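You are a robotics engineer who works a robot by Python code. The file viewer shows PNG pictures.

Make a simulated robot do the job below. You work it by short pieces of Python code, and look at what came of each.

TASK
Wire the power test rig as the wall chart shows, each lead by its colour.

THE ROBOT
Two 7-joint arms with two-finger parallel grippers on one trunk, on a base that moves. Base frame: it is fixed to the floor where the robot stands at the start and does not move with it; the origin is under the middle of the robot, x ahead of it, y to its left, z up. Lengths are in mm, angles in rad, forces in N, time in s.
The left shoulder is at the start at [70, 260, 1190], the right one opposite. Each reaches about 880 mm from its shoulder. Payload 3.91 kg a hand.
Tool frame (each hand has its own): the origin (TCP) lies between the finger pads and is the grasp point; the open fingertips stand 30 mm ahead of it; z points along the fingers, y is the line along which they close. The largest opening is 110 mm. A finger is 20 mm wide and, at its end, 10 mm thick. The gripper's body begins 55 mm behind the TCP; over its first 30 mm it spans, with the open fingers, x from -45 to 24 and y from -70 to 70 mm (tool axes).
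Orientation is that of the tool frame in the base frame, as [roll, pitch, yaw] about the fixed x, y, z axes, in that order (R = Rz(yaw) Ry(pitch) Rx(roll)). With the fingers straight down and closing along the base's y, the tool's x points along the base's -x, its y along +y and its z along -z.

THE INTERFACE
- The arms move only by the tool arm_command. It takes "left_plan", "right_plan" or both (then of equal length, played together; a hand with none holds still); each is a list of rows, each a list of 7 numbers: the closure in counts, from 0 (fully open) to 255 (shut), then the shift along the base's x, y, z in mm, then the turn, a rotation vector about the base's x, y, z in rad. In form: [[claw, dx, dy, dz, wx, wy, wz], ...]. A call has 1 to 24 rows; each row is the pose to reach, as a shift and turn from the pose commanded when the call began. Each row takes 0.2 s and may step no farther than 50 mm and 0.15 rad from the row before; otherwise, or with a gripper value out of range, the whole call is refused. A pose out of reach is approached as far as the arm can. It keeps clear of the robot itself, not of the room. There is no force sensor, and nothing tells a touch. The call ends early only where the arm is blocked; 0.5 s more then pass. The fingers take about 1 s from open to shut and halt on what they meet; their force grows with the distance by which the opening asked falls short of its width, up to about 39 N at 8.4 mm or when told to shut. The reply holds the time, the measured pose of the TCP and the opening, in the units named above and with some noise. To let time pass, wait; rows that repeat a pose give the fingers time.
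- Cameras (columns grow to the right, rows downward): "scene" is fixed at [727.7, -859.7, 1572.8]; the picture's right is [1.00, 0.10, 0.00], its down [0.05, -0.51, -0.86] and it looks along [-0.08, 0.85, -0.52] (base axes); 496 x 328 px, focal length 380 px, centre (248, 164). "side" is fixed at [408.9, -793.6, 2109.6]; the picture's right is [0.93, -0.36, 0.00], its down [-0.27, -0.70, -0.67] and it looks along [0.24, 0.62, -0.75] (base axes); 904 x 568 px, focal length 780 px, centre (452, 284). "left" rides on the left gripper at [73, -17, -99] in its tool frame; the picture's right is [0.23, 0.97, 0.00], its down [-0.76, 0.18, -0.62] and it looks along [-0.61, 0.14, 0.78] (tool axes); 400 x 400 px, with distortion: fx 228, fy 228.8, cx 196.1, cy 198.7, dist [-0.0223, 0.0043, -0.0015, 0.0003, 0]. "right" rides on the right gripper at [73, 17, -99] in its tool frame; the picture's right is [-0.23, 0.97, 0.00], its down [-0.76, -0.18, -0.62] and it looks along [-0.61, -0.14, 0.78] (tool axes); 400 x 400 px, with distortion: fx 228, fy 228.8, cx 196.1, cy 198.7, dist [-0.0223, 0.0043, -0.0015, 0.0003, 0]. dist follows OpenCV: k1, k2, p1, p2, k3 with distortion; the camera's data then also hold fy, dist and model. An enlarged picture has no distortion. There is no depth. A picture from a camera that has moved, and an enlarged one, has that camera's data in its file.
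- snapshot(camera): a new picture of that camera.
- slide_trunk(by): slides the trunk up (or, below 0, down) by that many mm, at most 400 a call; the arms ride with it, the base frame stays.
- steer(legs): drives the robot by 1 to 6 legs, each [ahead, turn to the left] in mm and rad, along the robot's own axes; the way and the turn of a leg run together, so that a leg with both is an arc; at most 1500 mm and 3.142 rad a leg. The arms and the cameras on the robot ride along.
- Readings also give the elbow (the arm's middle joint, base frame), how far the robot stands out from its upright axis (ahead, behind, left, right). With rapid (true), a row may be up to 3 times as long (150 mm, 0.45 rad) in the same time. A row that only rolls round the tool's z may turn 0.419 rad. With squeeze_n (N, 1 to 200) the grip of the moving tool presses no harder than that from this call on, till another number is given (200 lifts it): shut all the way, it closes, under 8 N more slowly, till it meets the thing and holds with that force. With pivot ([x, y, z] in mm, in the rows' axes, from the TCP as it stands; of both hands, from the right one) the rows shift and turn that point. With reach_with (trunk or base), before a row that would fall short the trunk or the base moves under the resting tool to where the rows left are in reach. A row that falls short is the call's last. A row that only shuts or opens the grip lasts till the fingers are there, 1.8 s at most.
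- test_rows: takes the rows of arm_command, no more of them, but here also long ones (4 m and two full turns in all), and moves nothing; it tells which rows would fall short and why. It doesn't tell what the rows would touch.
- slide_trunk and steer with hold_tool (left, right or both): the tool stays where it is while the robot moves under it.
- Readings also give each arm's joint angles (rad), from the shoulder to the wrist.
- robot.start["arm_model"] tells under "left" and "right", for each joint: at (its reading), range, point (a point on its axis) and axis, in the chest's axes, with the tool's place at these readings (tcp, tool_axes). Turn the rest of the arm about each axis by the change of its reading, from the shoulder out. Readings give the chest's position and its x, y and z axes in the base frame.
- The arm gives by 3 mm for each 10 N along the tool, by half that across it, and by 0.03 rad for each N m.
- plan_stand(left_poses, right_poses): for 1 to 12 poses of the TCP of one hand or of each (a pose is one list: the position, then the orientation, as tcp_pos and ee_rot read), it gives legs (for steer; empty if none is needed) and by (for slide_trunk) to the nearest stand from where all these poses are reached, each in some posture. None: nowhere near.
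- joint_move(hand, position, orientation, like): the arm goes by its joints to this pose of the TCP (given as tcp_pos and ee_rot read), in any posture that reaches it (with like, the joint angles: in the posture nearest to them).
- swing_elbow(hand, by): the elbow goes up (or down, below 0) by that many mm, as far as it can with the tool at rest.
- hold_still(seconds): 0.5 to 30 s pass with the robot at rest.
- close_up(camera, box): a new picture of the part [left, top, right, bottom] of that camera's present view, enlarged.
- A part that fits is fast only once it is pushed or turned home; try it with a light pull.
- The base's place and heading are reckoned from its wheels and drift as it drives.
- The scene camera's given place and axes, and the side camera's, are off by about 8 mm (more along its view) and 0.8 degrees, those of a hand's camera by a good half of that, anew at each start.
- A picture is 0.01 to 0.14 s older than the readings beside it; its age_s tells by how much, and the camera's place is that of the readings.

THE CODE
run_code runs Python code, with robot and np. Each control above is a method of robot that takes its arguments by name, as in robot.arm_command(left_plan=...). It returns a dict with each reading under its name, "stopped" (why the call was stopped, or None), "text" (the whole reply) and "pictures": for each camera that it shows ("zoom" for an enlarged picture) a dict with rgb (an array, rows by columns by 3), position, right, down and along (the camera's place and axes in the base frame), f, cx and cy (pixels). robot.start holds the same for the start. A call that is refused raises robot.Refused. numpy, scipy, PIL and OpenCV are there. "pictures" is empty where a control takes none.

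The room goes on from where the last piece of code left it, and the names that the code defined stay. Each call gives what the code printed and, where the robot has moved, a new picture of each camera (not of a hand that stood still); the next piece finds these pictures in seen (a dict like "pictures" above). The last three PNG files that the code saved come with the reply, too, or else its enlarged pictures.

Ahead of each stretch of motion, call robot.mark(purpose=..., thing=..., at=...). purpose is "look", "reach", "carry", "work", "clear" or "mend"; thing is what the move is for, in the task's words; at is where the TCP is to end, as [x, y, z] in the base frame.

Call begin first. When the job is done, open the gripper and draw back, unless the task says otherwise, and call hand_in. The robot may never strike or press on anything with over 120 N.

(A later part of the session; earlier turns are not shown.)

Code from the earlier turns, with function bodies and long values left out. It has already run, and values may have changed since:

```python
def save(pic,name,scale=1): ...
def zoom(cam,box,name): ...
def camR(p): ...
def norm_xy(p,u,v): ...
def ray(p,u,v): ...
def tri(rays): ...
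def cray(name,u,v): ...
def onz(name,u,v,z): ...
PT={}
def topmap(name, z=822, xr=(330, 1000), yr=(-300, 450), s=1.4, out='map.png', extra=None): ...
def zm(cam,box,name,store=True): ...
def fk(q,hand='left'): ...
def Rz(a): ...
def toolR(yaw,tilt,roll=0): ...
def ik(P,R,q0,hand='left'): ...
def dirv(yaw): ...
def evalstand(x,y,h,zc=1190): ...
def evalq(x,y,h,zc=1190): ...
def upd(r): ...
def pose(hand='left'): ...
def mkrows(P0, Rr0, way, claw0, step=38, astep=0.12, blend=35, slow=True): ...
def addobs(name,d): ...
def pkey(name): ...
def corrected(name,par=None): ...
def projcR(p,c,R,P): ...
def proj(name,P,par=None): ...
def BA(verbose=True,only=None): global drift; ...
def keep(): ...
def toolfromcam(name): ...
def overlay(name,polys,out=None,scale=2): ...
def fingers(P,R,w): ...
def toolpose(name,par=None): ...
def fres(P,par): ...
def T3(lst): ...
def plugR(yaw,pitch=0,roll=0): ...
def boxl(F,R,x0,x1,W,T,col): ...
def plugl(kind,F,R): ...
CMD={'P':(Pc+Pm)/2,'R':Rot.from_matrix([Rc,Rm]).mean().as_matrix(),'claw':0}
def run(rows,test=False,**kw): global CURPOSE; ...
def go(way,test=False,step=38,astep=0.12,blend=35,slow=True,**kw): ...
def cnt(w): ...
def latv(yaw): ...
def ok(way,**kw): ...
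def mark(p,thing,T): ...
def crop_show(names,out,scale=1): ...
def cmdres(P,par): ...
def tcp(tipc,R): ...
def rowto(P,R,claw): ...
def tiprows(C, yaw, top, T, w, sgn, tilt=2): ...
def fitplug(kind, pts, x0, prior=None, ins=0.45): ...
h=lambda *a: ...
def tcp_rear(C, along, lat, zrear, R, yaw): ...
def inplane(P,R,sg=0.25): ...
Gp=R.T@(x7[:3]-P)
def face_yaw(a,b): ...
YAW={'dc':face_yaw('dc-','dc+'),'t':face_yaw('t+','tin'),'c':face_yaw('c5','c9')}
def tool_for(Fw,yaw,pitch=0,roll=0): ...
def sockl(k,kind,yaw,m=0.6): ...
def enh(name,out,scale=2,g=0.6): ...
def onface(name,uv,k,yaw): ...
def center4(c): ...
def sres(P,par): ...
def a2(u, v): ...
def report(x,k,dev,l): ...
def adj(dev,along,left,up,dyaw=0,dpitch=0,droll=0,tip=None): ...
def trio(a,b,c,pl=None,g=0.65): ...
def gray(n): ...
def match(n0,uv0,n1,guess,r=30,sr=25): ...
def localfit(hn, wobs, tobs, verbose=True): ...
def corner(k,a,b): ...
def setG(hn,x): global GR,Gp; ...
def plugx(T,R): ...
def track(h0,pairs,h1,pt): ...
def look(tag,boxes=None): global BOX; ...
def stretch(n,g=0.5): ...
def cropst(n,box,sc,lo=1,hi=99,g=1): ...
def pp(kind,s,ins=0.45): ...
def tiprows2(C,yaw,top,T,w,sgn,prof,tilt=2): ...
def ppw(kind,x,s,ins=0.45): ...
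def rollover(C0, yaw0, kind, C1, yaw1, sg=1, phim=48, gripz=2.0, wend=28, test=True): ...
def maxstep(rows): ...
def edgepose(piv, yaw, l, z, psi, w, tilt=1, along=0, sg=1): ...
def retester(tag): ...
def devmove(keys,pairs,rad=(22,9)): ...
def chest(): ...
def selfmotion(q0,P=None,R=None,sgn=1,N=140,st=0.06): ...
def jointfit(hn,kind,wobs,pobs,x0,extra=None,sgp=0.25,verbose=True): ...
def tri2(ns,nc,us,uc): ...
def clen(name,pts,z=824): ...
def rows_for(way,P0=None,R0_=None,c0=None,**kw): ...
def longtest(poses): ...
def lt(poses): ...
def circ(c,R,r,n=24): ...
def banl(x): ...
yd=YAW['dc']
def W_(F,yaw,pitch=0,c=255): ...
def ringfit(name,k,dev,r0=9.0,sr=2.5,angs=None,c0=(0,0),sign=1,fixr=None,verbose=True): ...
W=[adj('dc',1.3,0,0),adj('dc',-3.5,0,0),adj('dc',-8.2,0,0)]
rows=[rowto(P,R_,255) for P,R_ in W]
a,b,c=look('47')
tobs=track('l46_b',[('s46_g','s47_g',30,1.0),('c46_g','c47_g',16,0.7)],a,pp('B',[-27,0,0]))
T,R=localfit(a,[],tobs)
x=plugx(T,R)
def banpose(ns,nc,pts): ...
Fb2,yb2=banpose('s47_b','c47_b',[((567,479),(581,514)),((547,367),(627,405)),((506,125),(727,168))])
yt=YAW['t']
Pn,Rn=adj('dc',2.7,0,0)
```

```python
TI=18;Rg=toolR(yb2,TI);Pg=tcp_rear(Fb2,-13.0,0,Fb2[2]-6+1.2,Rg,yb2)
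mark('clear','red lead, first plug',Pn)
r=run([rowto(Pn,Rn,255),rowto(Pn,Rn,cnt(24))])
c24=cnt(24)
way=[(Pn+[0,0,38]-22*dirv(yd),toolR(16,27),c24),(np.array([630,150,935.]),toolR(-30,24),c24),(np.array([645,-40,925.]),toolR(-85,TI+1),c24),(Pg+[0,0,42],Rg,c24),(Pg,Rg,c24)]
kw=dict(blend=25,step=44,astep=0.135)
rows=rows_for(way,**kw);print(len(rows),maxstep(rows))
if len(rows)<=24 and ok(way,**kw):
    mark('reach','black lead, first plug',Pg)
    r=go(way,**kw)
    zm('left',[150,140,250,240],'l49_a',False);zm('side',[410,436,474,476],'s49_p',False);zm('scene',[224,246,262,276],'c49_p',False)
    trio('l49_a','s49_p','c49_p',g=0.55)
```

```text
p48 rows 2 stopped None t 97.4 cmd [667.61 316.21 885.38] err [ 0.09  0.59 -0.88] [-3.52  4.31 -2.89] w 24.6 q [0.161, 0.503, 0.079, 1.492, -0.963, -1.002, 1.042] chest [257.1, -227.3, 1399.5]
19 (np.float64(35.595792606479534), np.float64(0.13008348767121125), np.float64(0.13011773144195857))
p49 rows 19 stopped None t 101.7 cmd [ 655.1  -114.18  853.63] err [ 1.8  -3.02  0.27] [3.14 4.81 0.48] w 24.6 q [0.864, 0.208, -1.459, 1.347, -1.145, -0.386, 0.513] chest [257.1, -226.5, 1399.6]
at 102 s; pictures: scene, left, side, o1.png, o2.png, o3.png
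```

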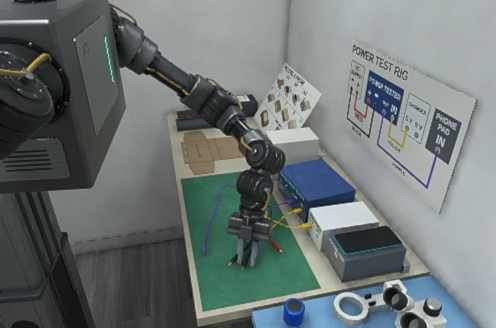

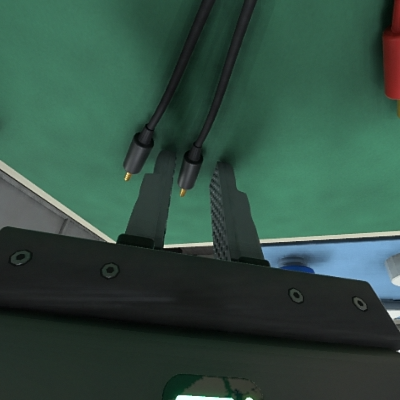

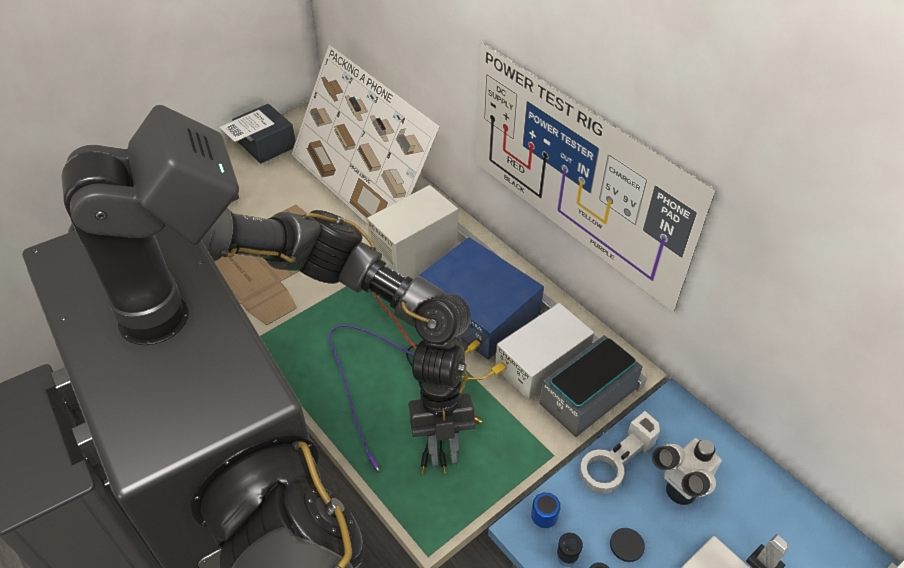

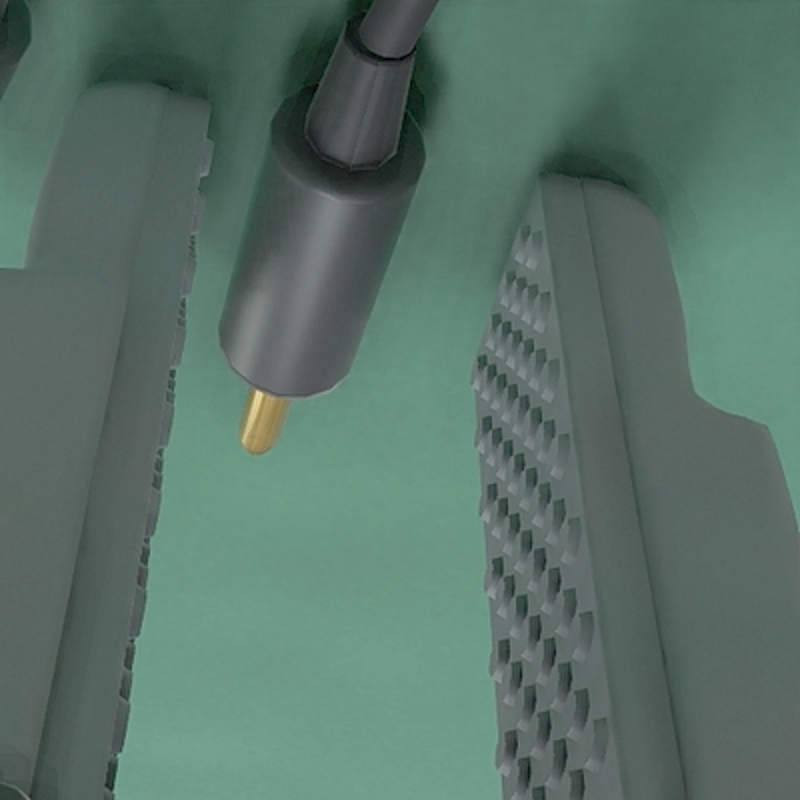

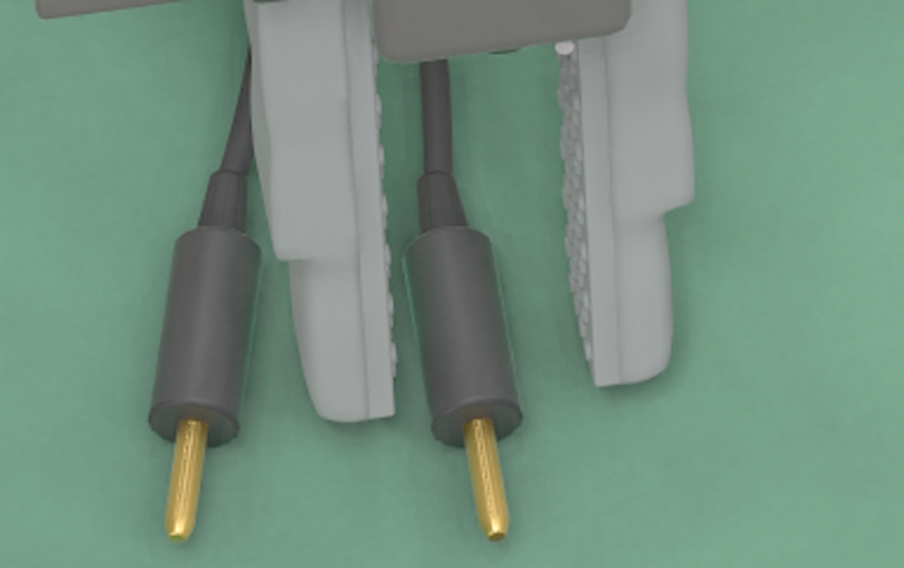

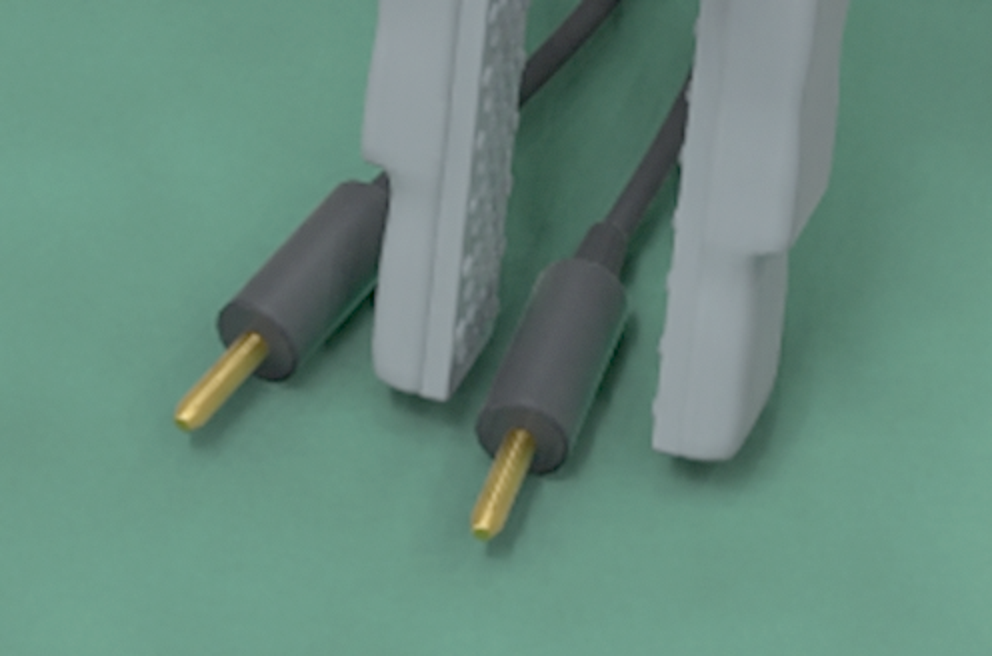

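```python
ds=[]
for nm,us,uc in[('Lfront',(595,386),(653,449)),('Rfront',(394,414),(446,402))]:
    P,e=tri2('s49_p','c49_p',us,uc);d=P-Fb2;ds.append([d@dirv(yb2),d@latv(yb2),d[2]]);print(nm,P,e.round(2),np.round(ds[-1],1))
m=np.mean(ds,0);print(m)
dz=np.clip((-6+0.7+20*np.sin(np.radians(18)))-m[2],-1.2,1.2)
P1=CMD['P']-m[1]*latv(yb2)+np.clip(-3.5-m[0],-2,2)*dirv(yb2)+[0,0,dz];print(P1-CMD['P'])
mark('reach','black lead, first plug',P1)
r=run([rowto(P1,CMD['R'],cnt(19)),rowto(P1,CMD['R'],255)])
zm('left',[160,135,240,215],'l50_a',False);zm('side',[410,436,474,476],'s50_p',False);zm('scene',[224,246,262,276],'c50_p',False)
trio('l50_a','s50_p','c50_p',g=0.55)
```

```text
Lfront [ 666.87 -136.57  827.55] [0.05 0.05] [-3.  15.8  0.2]
Rfront [ 641.08 -131.66  827.74] [0.2 0.2] [ -2.8 -10.5   0.4]
[-2.89  2.66  0.34]
[-2.49  1.11  0.54]
p50 rows 2 stopped None t 102.5 cmd [ 652.61 -113.07  854.17] err [ 1.39 -1.43  0.73] [3.13 4.81 2.48] w 10.1 q [0.86, 0.216, -1.457, 1.361, -1.148, -0.391, 0.52] chest [257.8, -227.3, 1400.3]
at 103 s; pictures: scene, left, side, o1.png, o2.png, o3.png
```

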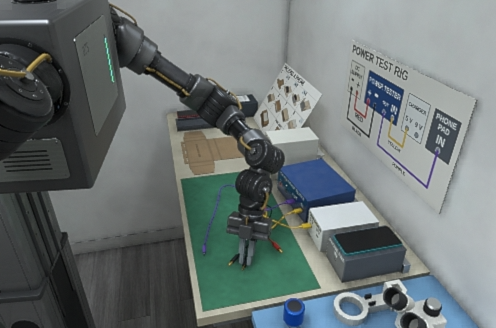

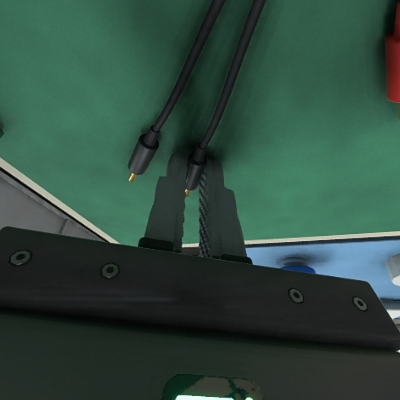

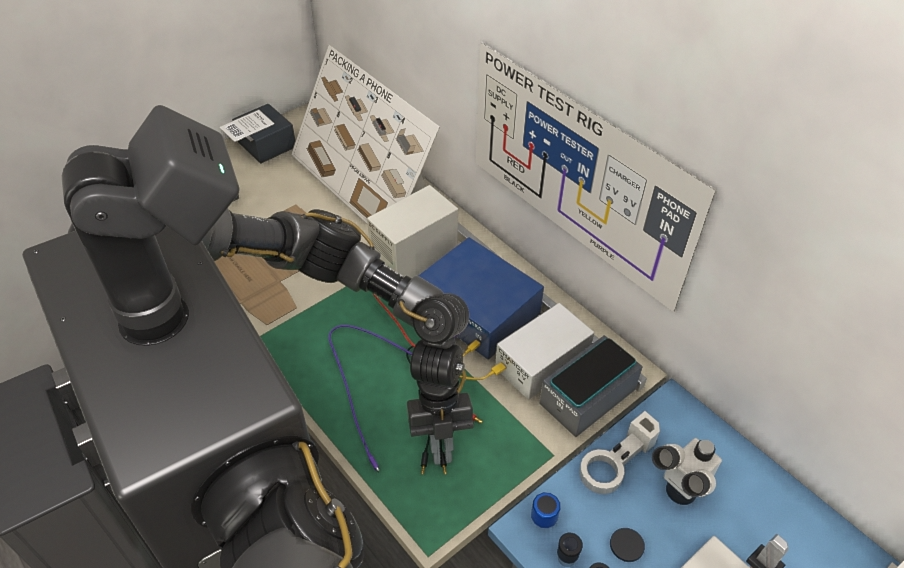

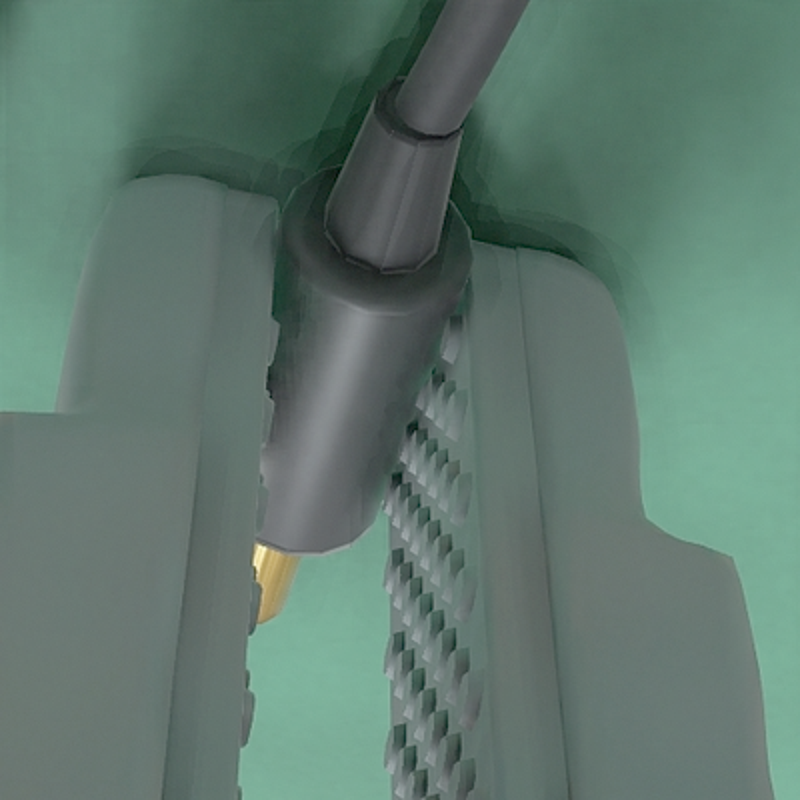

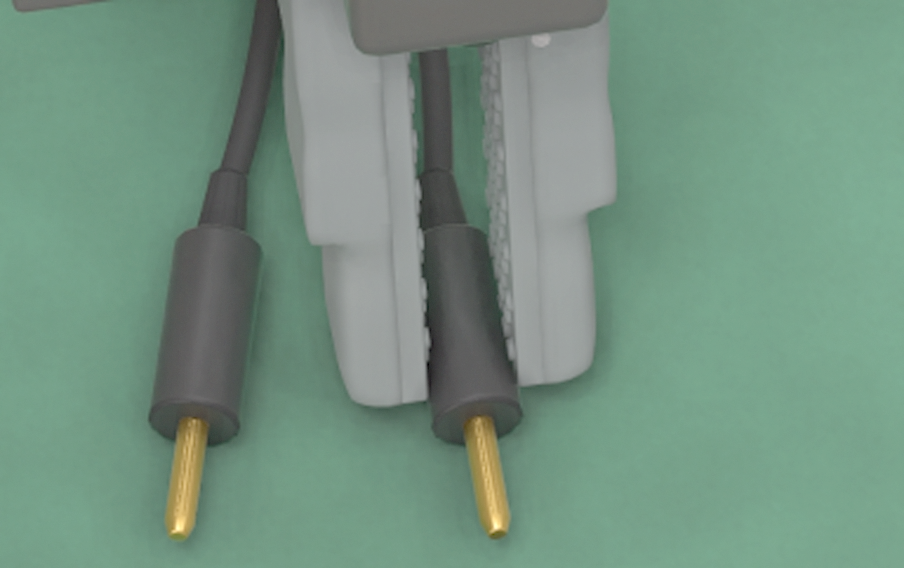

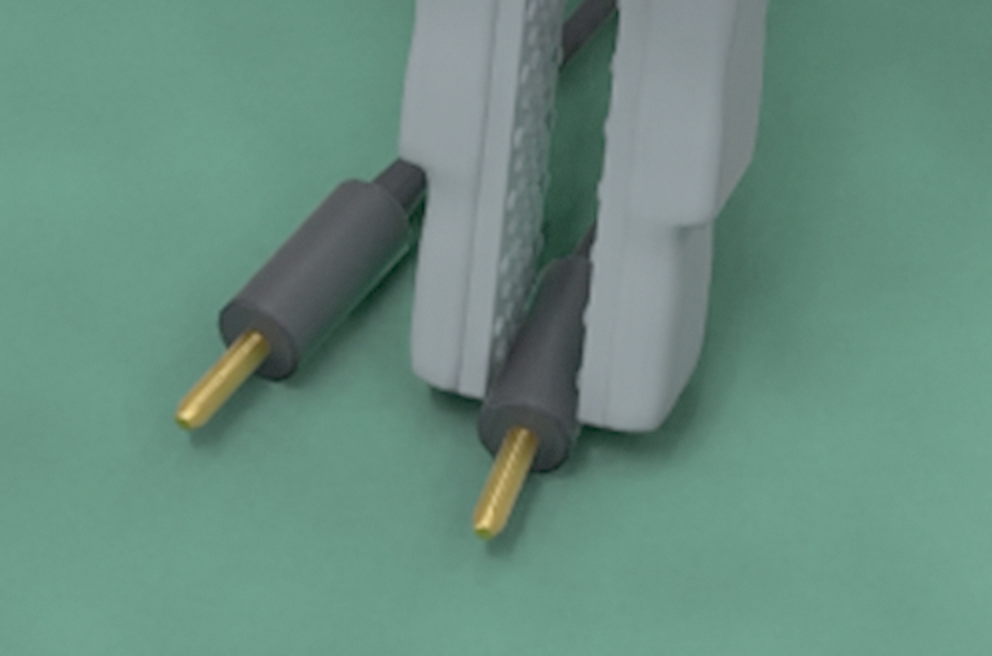

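```python
pobs=[('s50_p',[16,0,0],np.array([497,534]),1.5),('s50_p',[0,0,0],np.array([477,420]),2),('s50_p',[-36,0,0],np.array([437,178]),3),('c50_p',[16,0,0],h(485,532),1),('c50_p',[0,0,0],h(525,438),1),('l50_a',[-26,0,0],h(376,240),2),('l50_a',[-36,0,0],h(420,110),3)]
x,T,R=jointfit('l50_a','B',[],pobs,np.r_[Fb2,yb2,0,0],extra=lambda x,T,R:[x[5]/0.1])
setG('l50_a',x);print(Gp)
Fpre=PT['t-']-30*dirv(yt)
way=[W_([655,-122,872],-98,2),W_([685,-35,930],-58,10),W_([712,75,928],-10,8),W_([719,150,885],20,2),W_(Fpre,yt,0)]
kw=dict(blend=30,step=40,astep=0.13)
rows=rows_for(way,**kw);print(len(rows),maxstep(rows))
if len(rows)<=24 and ok(way,**kw):
    mark('carry','black lead, first plug to tester -',way[-1][0])
    r=go(way,**kw)
    T=CMD['P'];us=proj('s_tester',PT['t-'])
    a,b,c=look('51',[[165,165,225,225],[408,295,464,330],[266,178,292,195]])
    T,R=toolpose(a);x=plugx(T,R);report(x,'t-','t',16)
    trio(a,b,c,banl(x)+[(circ(PT['t-'],plugR(yt),2.4),(255,0,255))],g=0.55)
```

```text
local [ 1.82 -0.28 -0.14] bias [ 2.88 -0.74 -0.72] x [ 651.1  -135.82  826.86 -101.07    0.31    0.  ] sd [0.12 0.31 0.45 0.36 0.76 0.1 ] res [-0.2 -0.5  0.3  1.  -0.5 -0.2 -0.  -0.1  0.  -0.1  0.5 -0.6 -0.3  0.9 -0.   0.1  0. ]
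[-13.25  -0.01  32.17]
20 (np.float64(29.538246095451626), np.float64(0.12576629143494938), np.float64(0.12653995848667018))
p51 rows 20 stopped None t 107.0 cmd [707.72 159.24 884.46] err [ 0.08 -2.84  0.44] [ 1.89 -1.08 -1.87] w 10.1 q [0.709, 0.609, -1.051, 1.52, -1.169, -0.892, 2.292] chest [258.9, -227.1, 1401.4]
tip rel socket: along -15.23 left -0.97 up -0.57 | dyaw -0.12 pitch 0.09 roll 0.09
at 107 s; pictures: scene, left, side, o1.png, o2.png, o3.png
```

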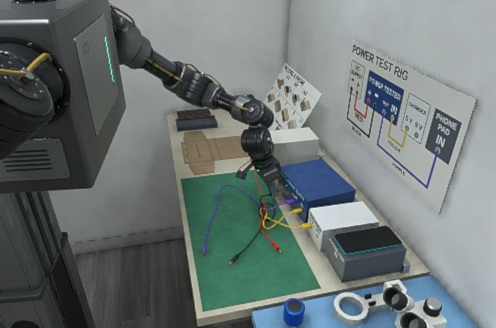

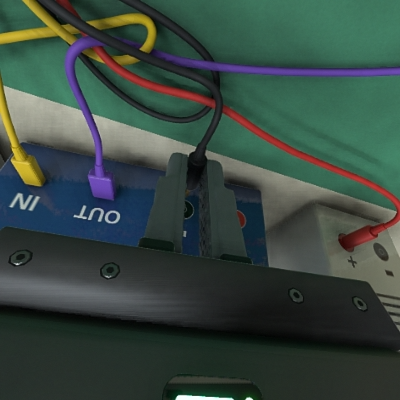

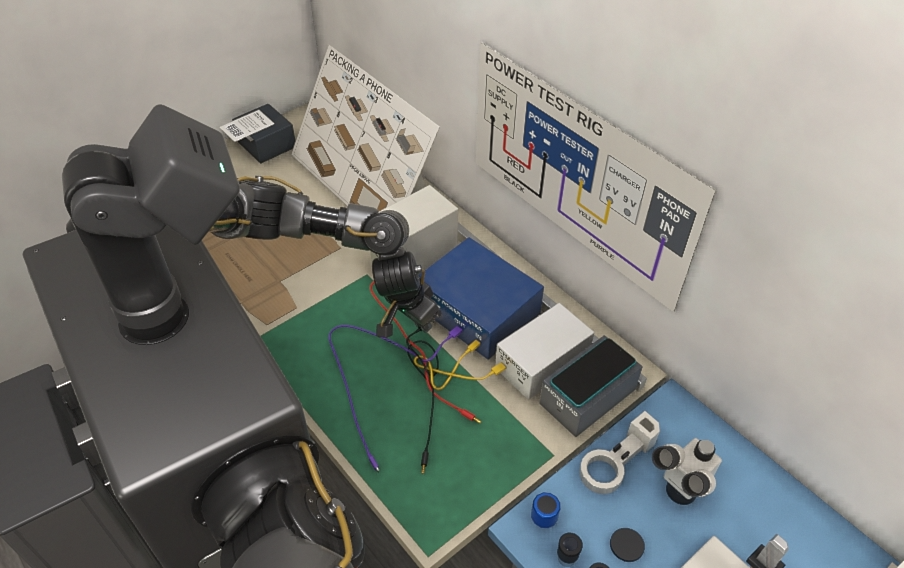

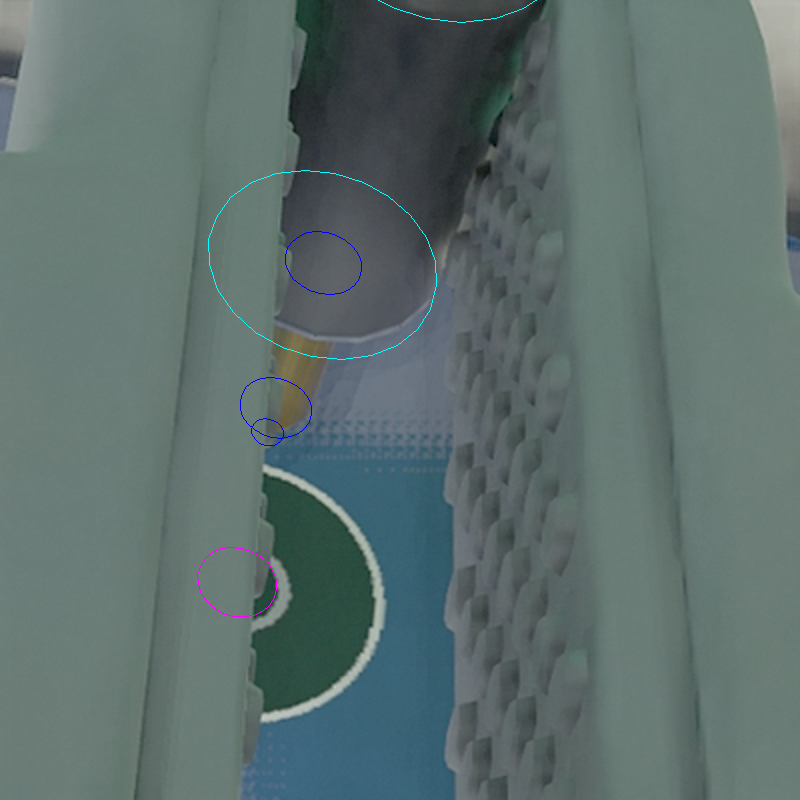

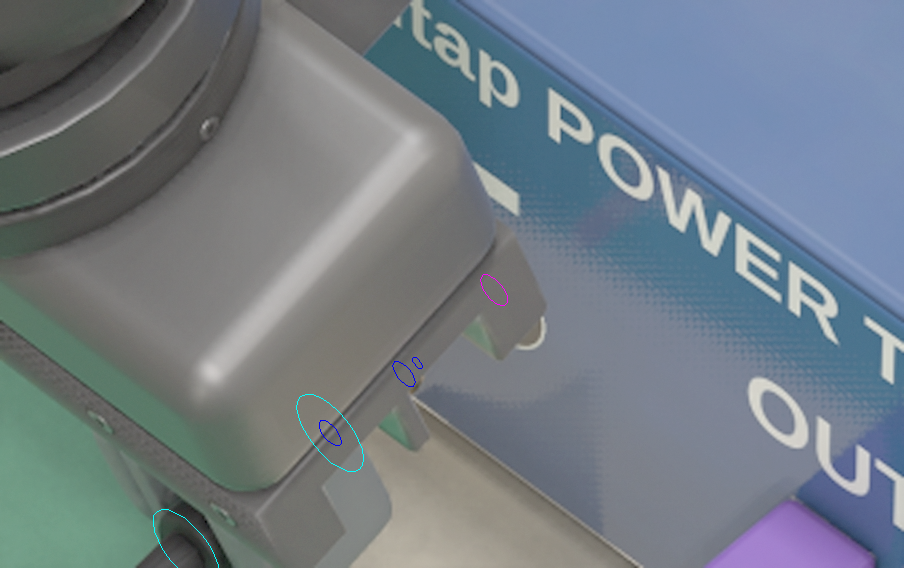

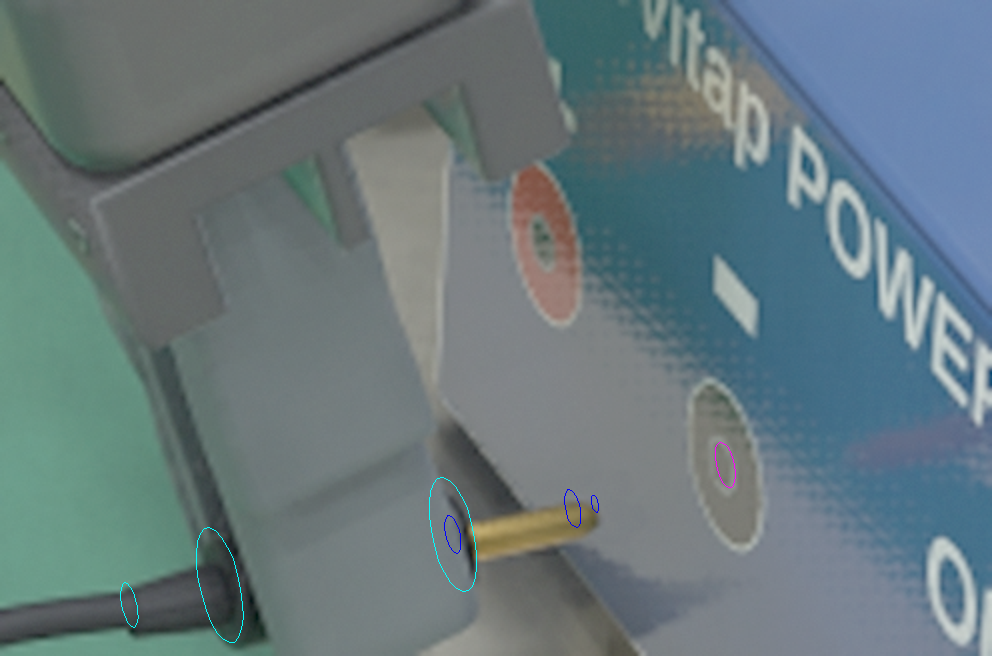

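```python
zm('left',[160,135,240,215],'l51_a',False);zm('left',[170,180,206,216],'l51_c',False);zm('scene',[270,184,290,197.2],'c51_h',False);zm('side',[400,305,456,340],'s51_h',False)
enh('l51_a','o1',2,0.5);enh('l51_c','o2',2,0.55);enh('c51_h','o3',2,0.6)
uvc,c_,r_=ringfit('l51_c','t-','t',angs=np.arange(-70,71,4),c0=(0,0.7),sr=1.6,sign=-1)
ringfit('c51_h','t-','t',sr=1.2,sign=-1)
```

```text
l51_c t- centre [-0.03  0.44] r 9.02 n 25 mad 0.02
c51_h t- centre [-0.12 -0.01] r 9.53 n 60 mad 0.26
at 107 s; pictures: o1.png, o2.png, o3.png
```

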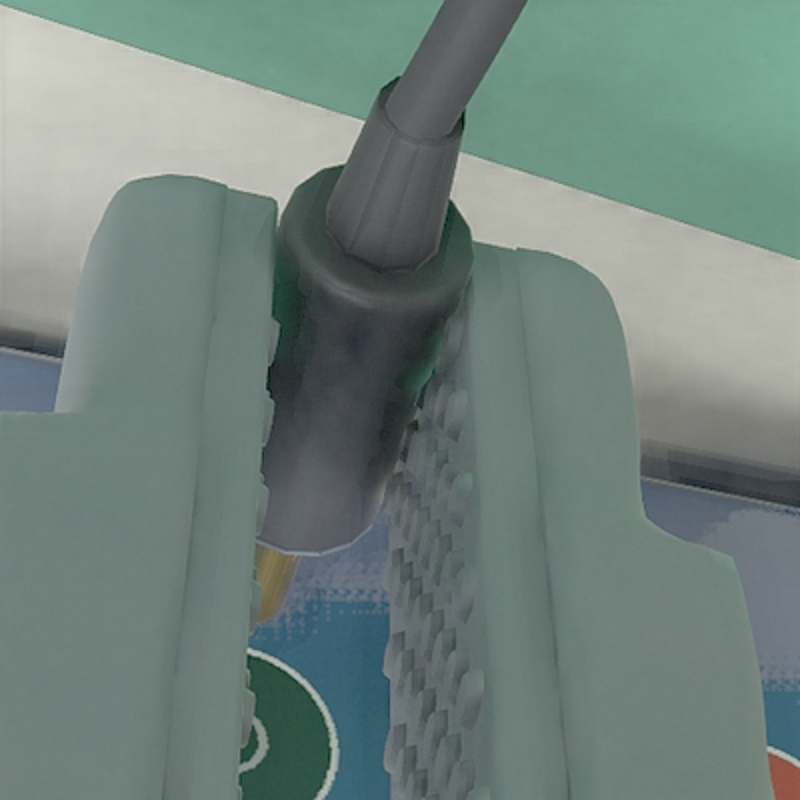

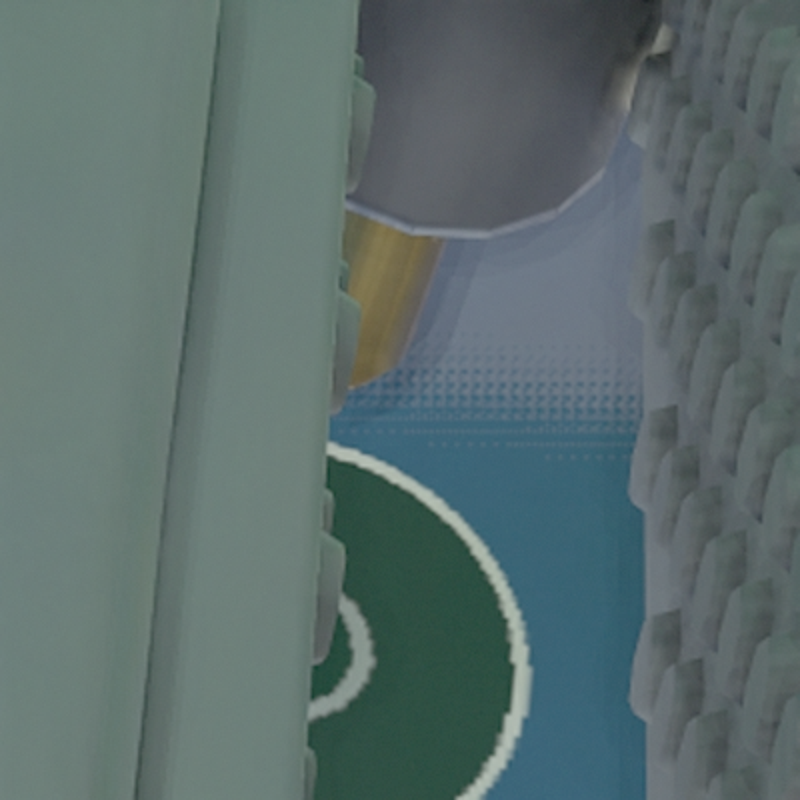

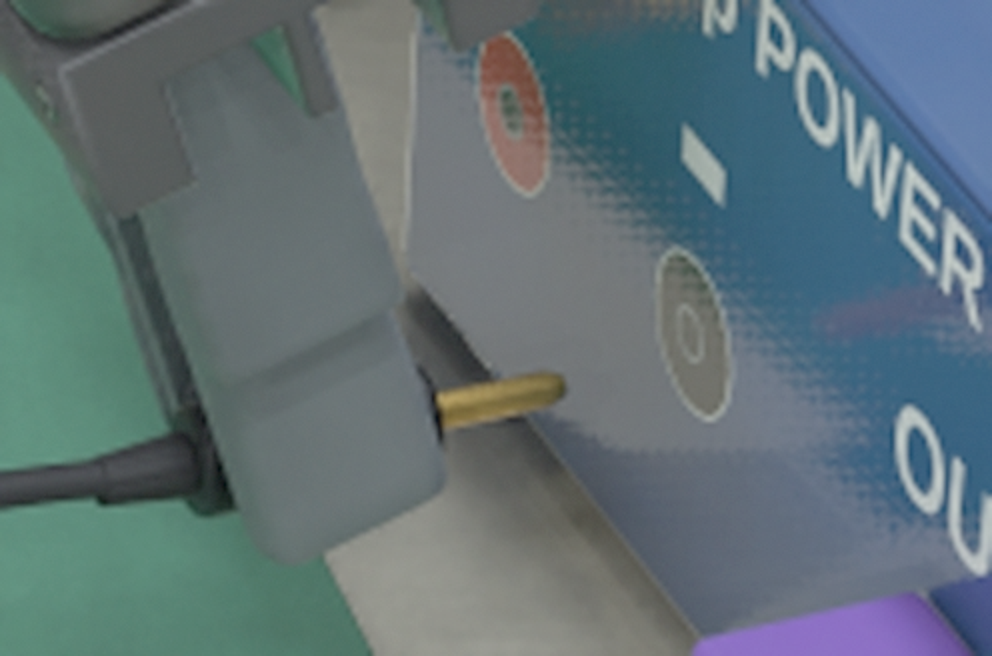

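```python
wobs=[('l51_c',PT['t-'],uvc,1.0)]
pobs=[('c51_h',[16,0,0],h(565,385),1),('c51_h',[-36,0,0],h(100,479),1.5),('l51_c',[13.5,0,0],h(357,338),3),('l51_a',[-26,0,0],h(376,240),2),('l51_a',[-36,0,0],h(421,110),3)]
Gp0=Gp.copy()
x,T,R=jointfit('l51_c','B',wobs,pobs,x,extra=lambda x,T,R:np.r_[x[5]/0.1,(R.T@(x[:3]-T)-Gp0)/1.0])
report(x,'t-','t',16);print(Gp,R.T@(x[:3]-T))
trio('l51_c','s51_h','c51_h',banl(x)+[(circ(PT['t-'],plugR(yt),2.4),(255,0,255))],g=0.55)
```

```text
local [ 0.19  0.14 -0.63] bias [-0.54 -1.66 -0.76] x [727.36 167.56 856.44  26.4   -0.69   0.  ] sd [0.16 0.2  0.2  0.31 0.39 0.1 ] res [ 0.1  0.4  0.1 -1.3  0.2 -0.1 -0.6 -1.2  0.4 -0.8 -0.6  1.   0.2  0.1  0.   0.   0.1  0.6]
tip rel socket: along -14.83 left -0.83 up -2.01 | dyaw 0.01 pitch -0.69 roll 0.00
[-13.25  -0.01  32.17] [-13.23   0.06  32.79]
at 107 s; pictures: o1.png, o2.png, o3.png
```

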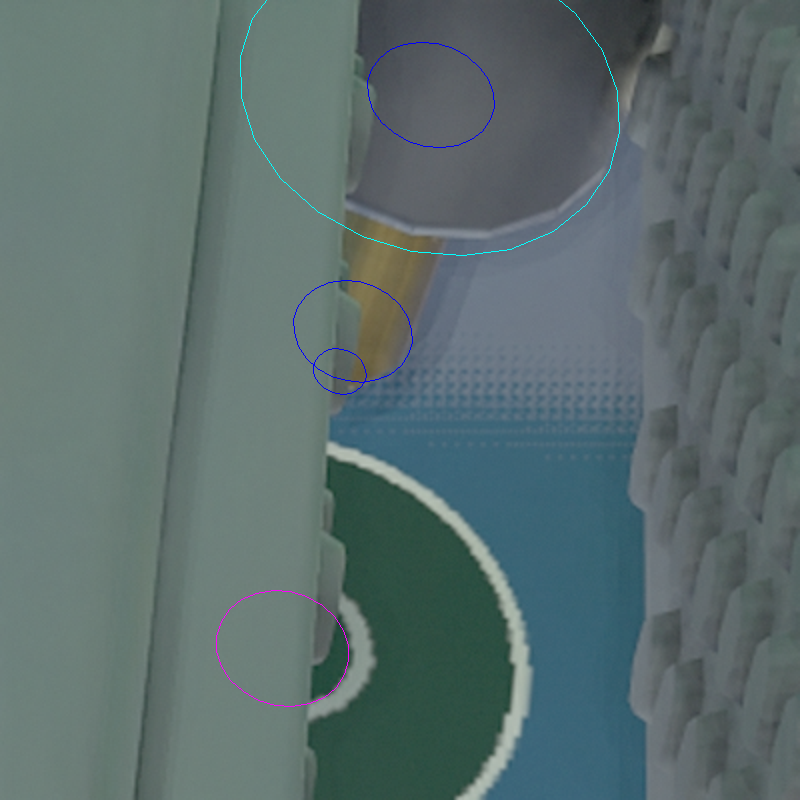

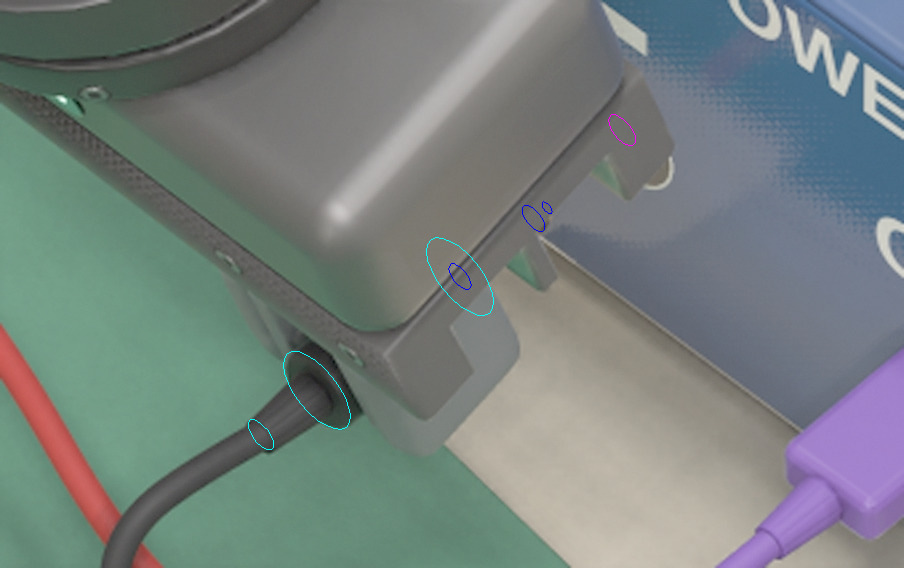

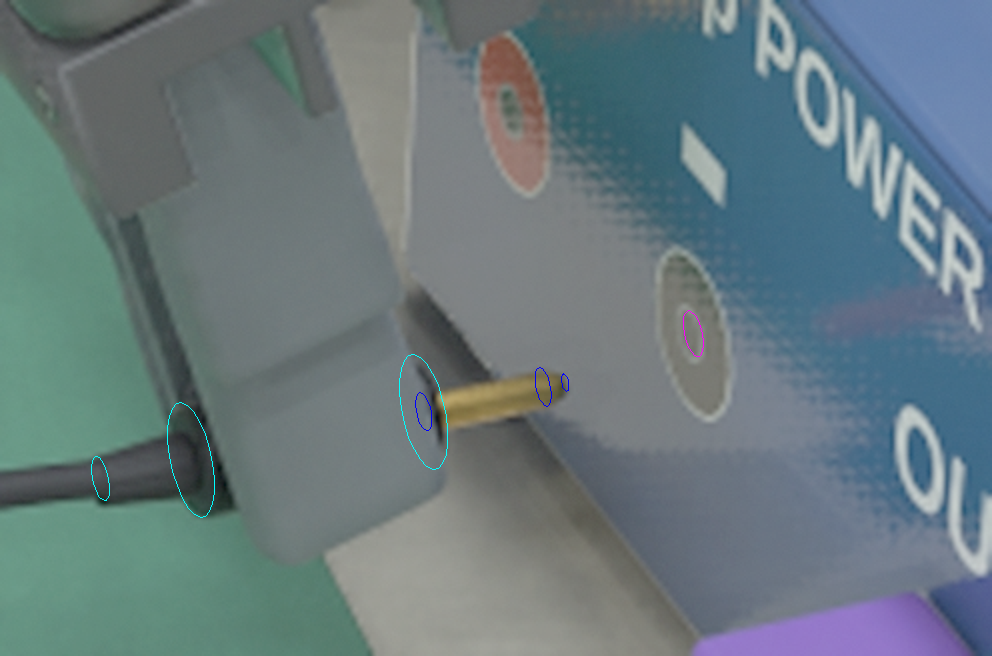

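```python
setG('l51_c',x);tip=ppw('B',x,[16,0,0])
P1,R1=adj('t',12.0,0.85,2.0,dyaw=0,dpitch=0.9,tip=tip)
mark('carry','black lead, first plug to tester -',P1)
r=go([(P1,R1,255)])
BOX=[[170,180,206,216],[400,305,456,340],[270,184,290,197.2]]
a,b,c=look('52')
uvc,c_,r_=ringfit(a,'t-','t',angs=np.arange(-25,80,3),c0=(0,0),sr=2.2,sign=-1,fixr=9.02)
tobs=track('l51_c',[('s51_h',b,30,1.0),('c51_h',c,16,0.7)],a,pp('B',[-28,0,0]))
T,R=localfit(a,[(a,PT['t-'],uvc,1.0)],tobs);x=plugx(T,R);report(x,'t-','t',16)
trio(a,b,c,banl(x)[3:]+[(circ(PT['t-'],plugR(yt),2.4),(255,0,255))],g=0.55)
```

```text
p52 rows 1 stopped None t 107.7 cmd [717.7  165.14 885.87] err [ 0.5  -2.54 -0.27] [-2.69 -0.33 -3.11] w 10.1 q [0.719, 0.609, -1.051, 1.496, -1.131, -0.883, 2.246] chest [259.3, -227.0, 1401.4]
l52_b t- centre [ 2.13 -1.09] r 9.02 n 35 mad 0.03
s52_g match 0.887; c52_g match 0.891; local [ 1.9  -1.24  0.3 ] sd [0.15 0.19 0.17] res [-0.1  0.1 -0.   0.2  0.1 -0.3] bias [-0.12 -2.21 -0.6 ]
tip rel socket: along -2.78 left -0.78 up 0.06 | dyaw -0.03 pitch 0.06 roll -0.20
at 108 s; pictures: scene, left, side, o1.png, o2.png, o3.png
```

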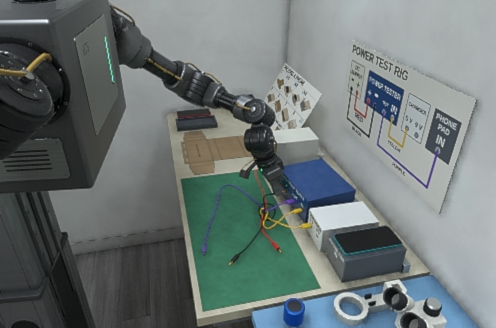

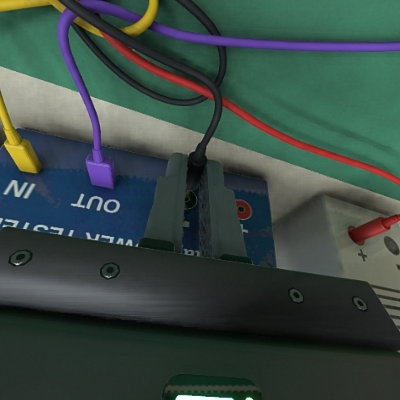

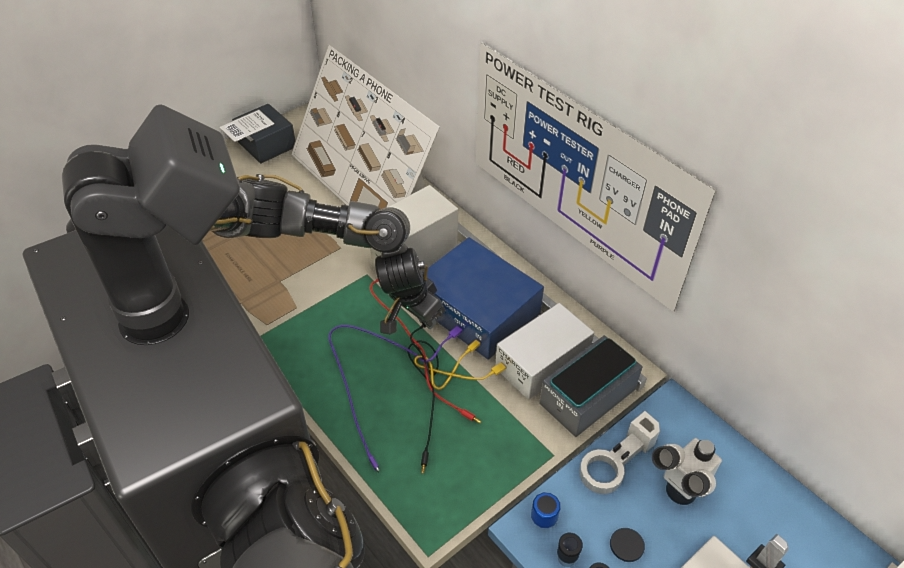

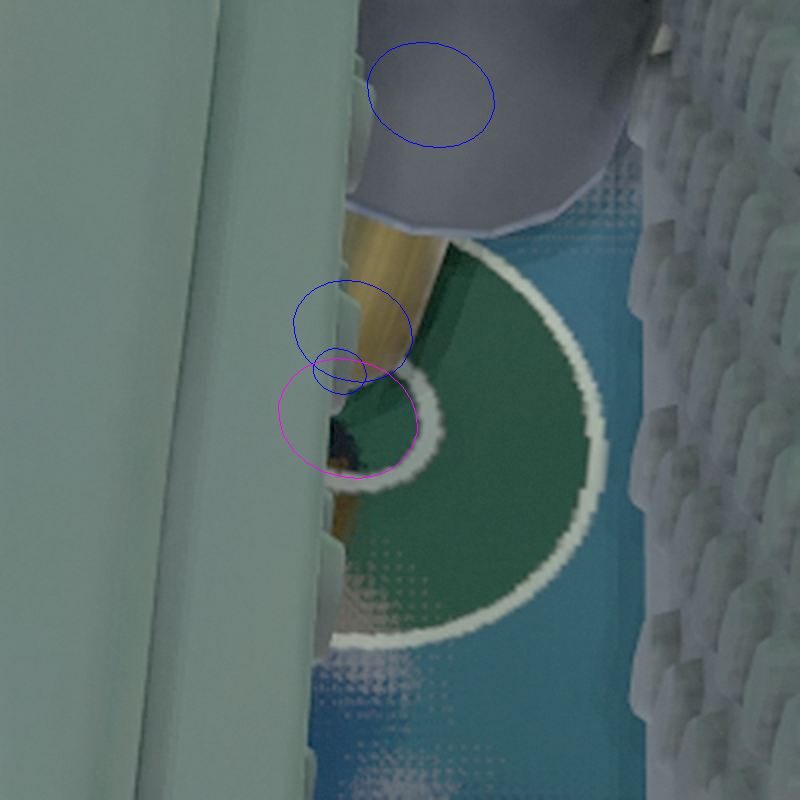

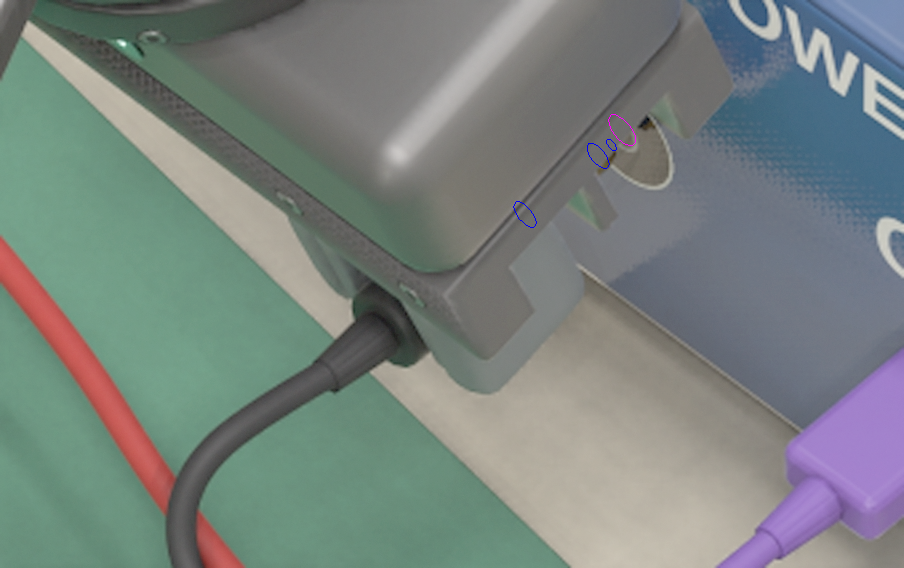

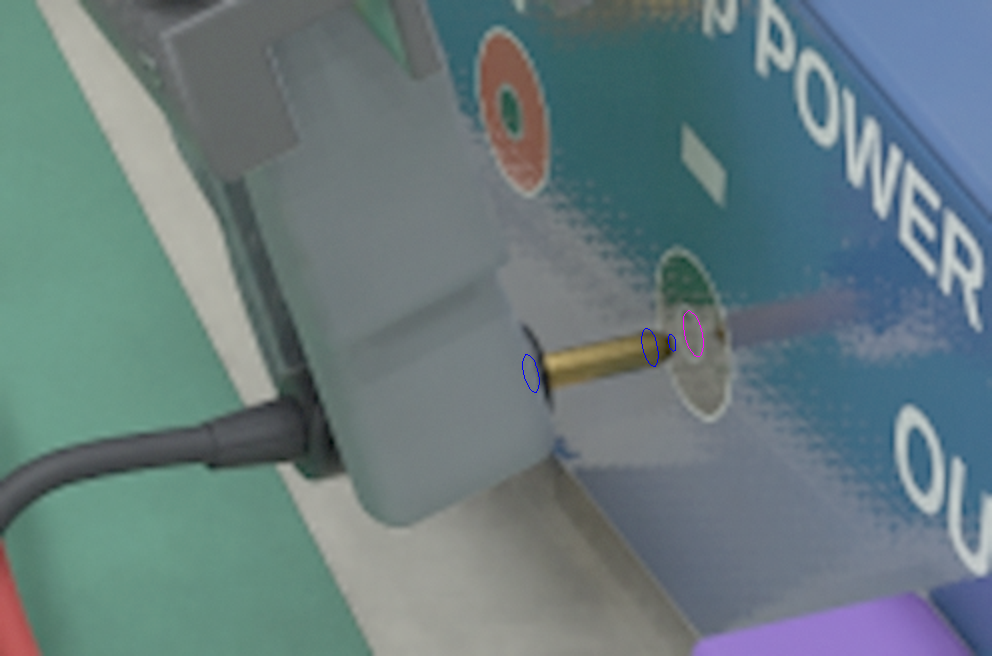

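```python
W=[adj('t',s,0.8,-0.1) for s in(1.3,4.5,8.5,12.5,16.5)]
rows=[rowto(P,R_,255) for P,R_ in W]
mark('work','black lead, first plug into tester -',W[-1][0])
r=run(rows)
a,b,c=look('53')
tobs=track('l52_b',[('s52_g',b,30,1.0),('c52_g',c,16,0.7)],a,pp('B',[-28,0,0]))
T,R=localfit(a,[],tobs);x=plugx(T,R);report(x,'t-','t',16)
print('tester moved',match('s52_g',np.array([820,60.]),b,np.array([820,60.]),r=35)[0]-[820,60])
trio(a,b,c,None,g=0.55)
```

```text
p53 rows 5 stopped None t 109.0 cmd [732.12 173.19 885.77] err [-1.52 -2.89  1.23] [-4.87  1.94 -8.42] w 10.1 q [0.738, 0.599, -1.049, 1.435, -1.107, -0.852, 2.19] chest [256.2, -228.5, 1399.9]
s53_g match 0.979; c53_g match 0.981; local [-0.61  0.21 -1.  ] sd [0.16 0.37 0.36] res [ 0.4 -0.1 -0.4 -0. ] bias [-2.46 -3.32 -0.27]
tip rel socket: along 11.01 left -0.19 up 0.12 | dyaw -0.32 pitch -0.19 roll -0.33
tester moved [0.07 0.11]
at 109 s; pictures: scene, left, side, o1.png, o2.png, o3.png
```

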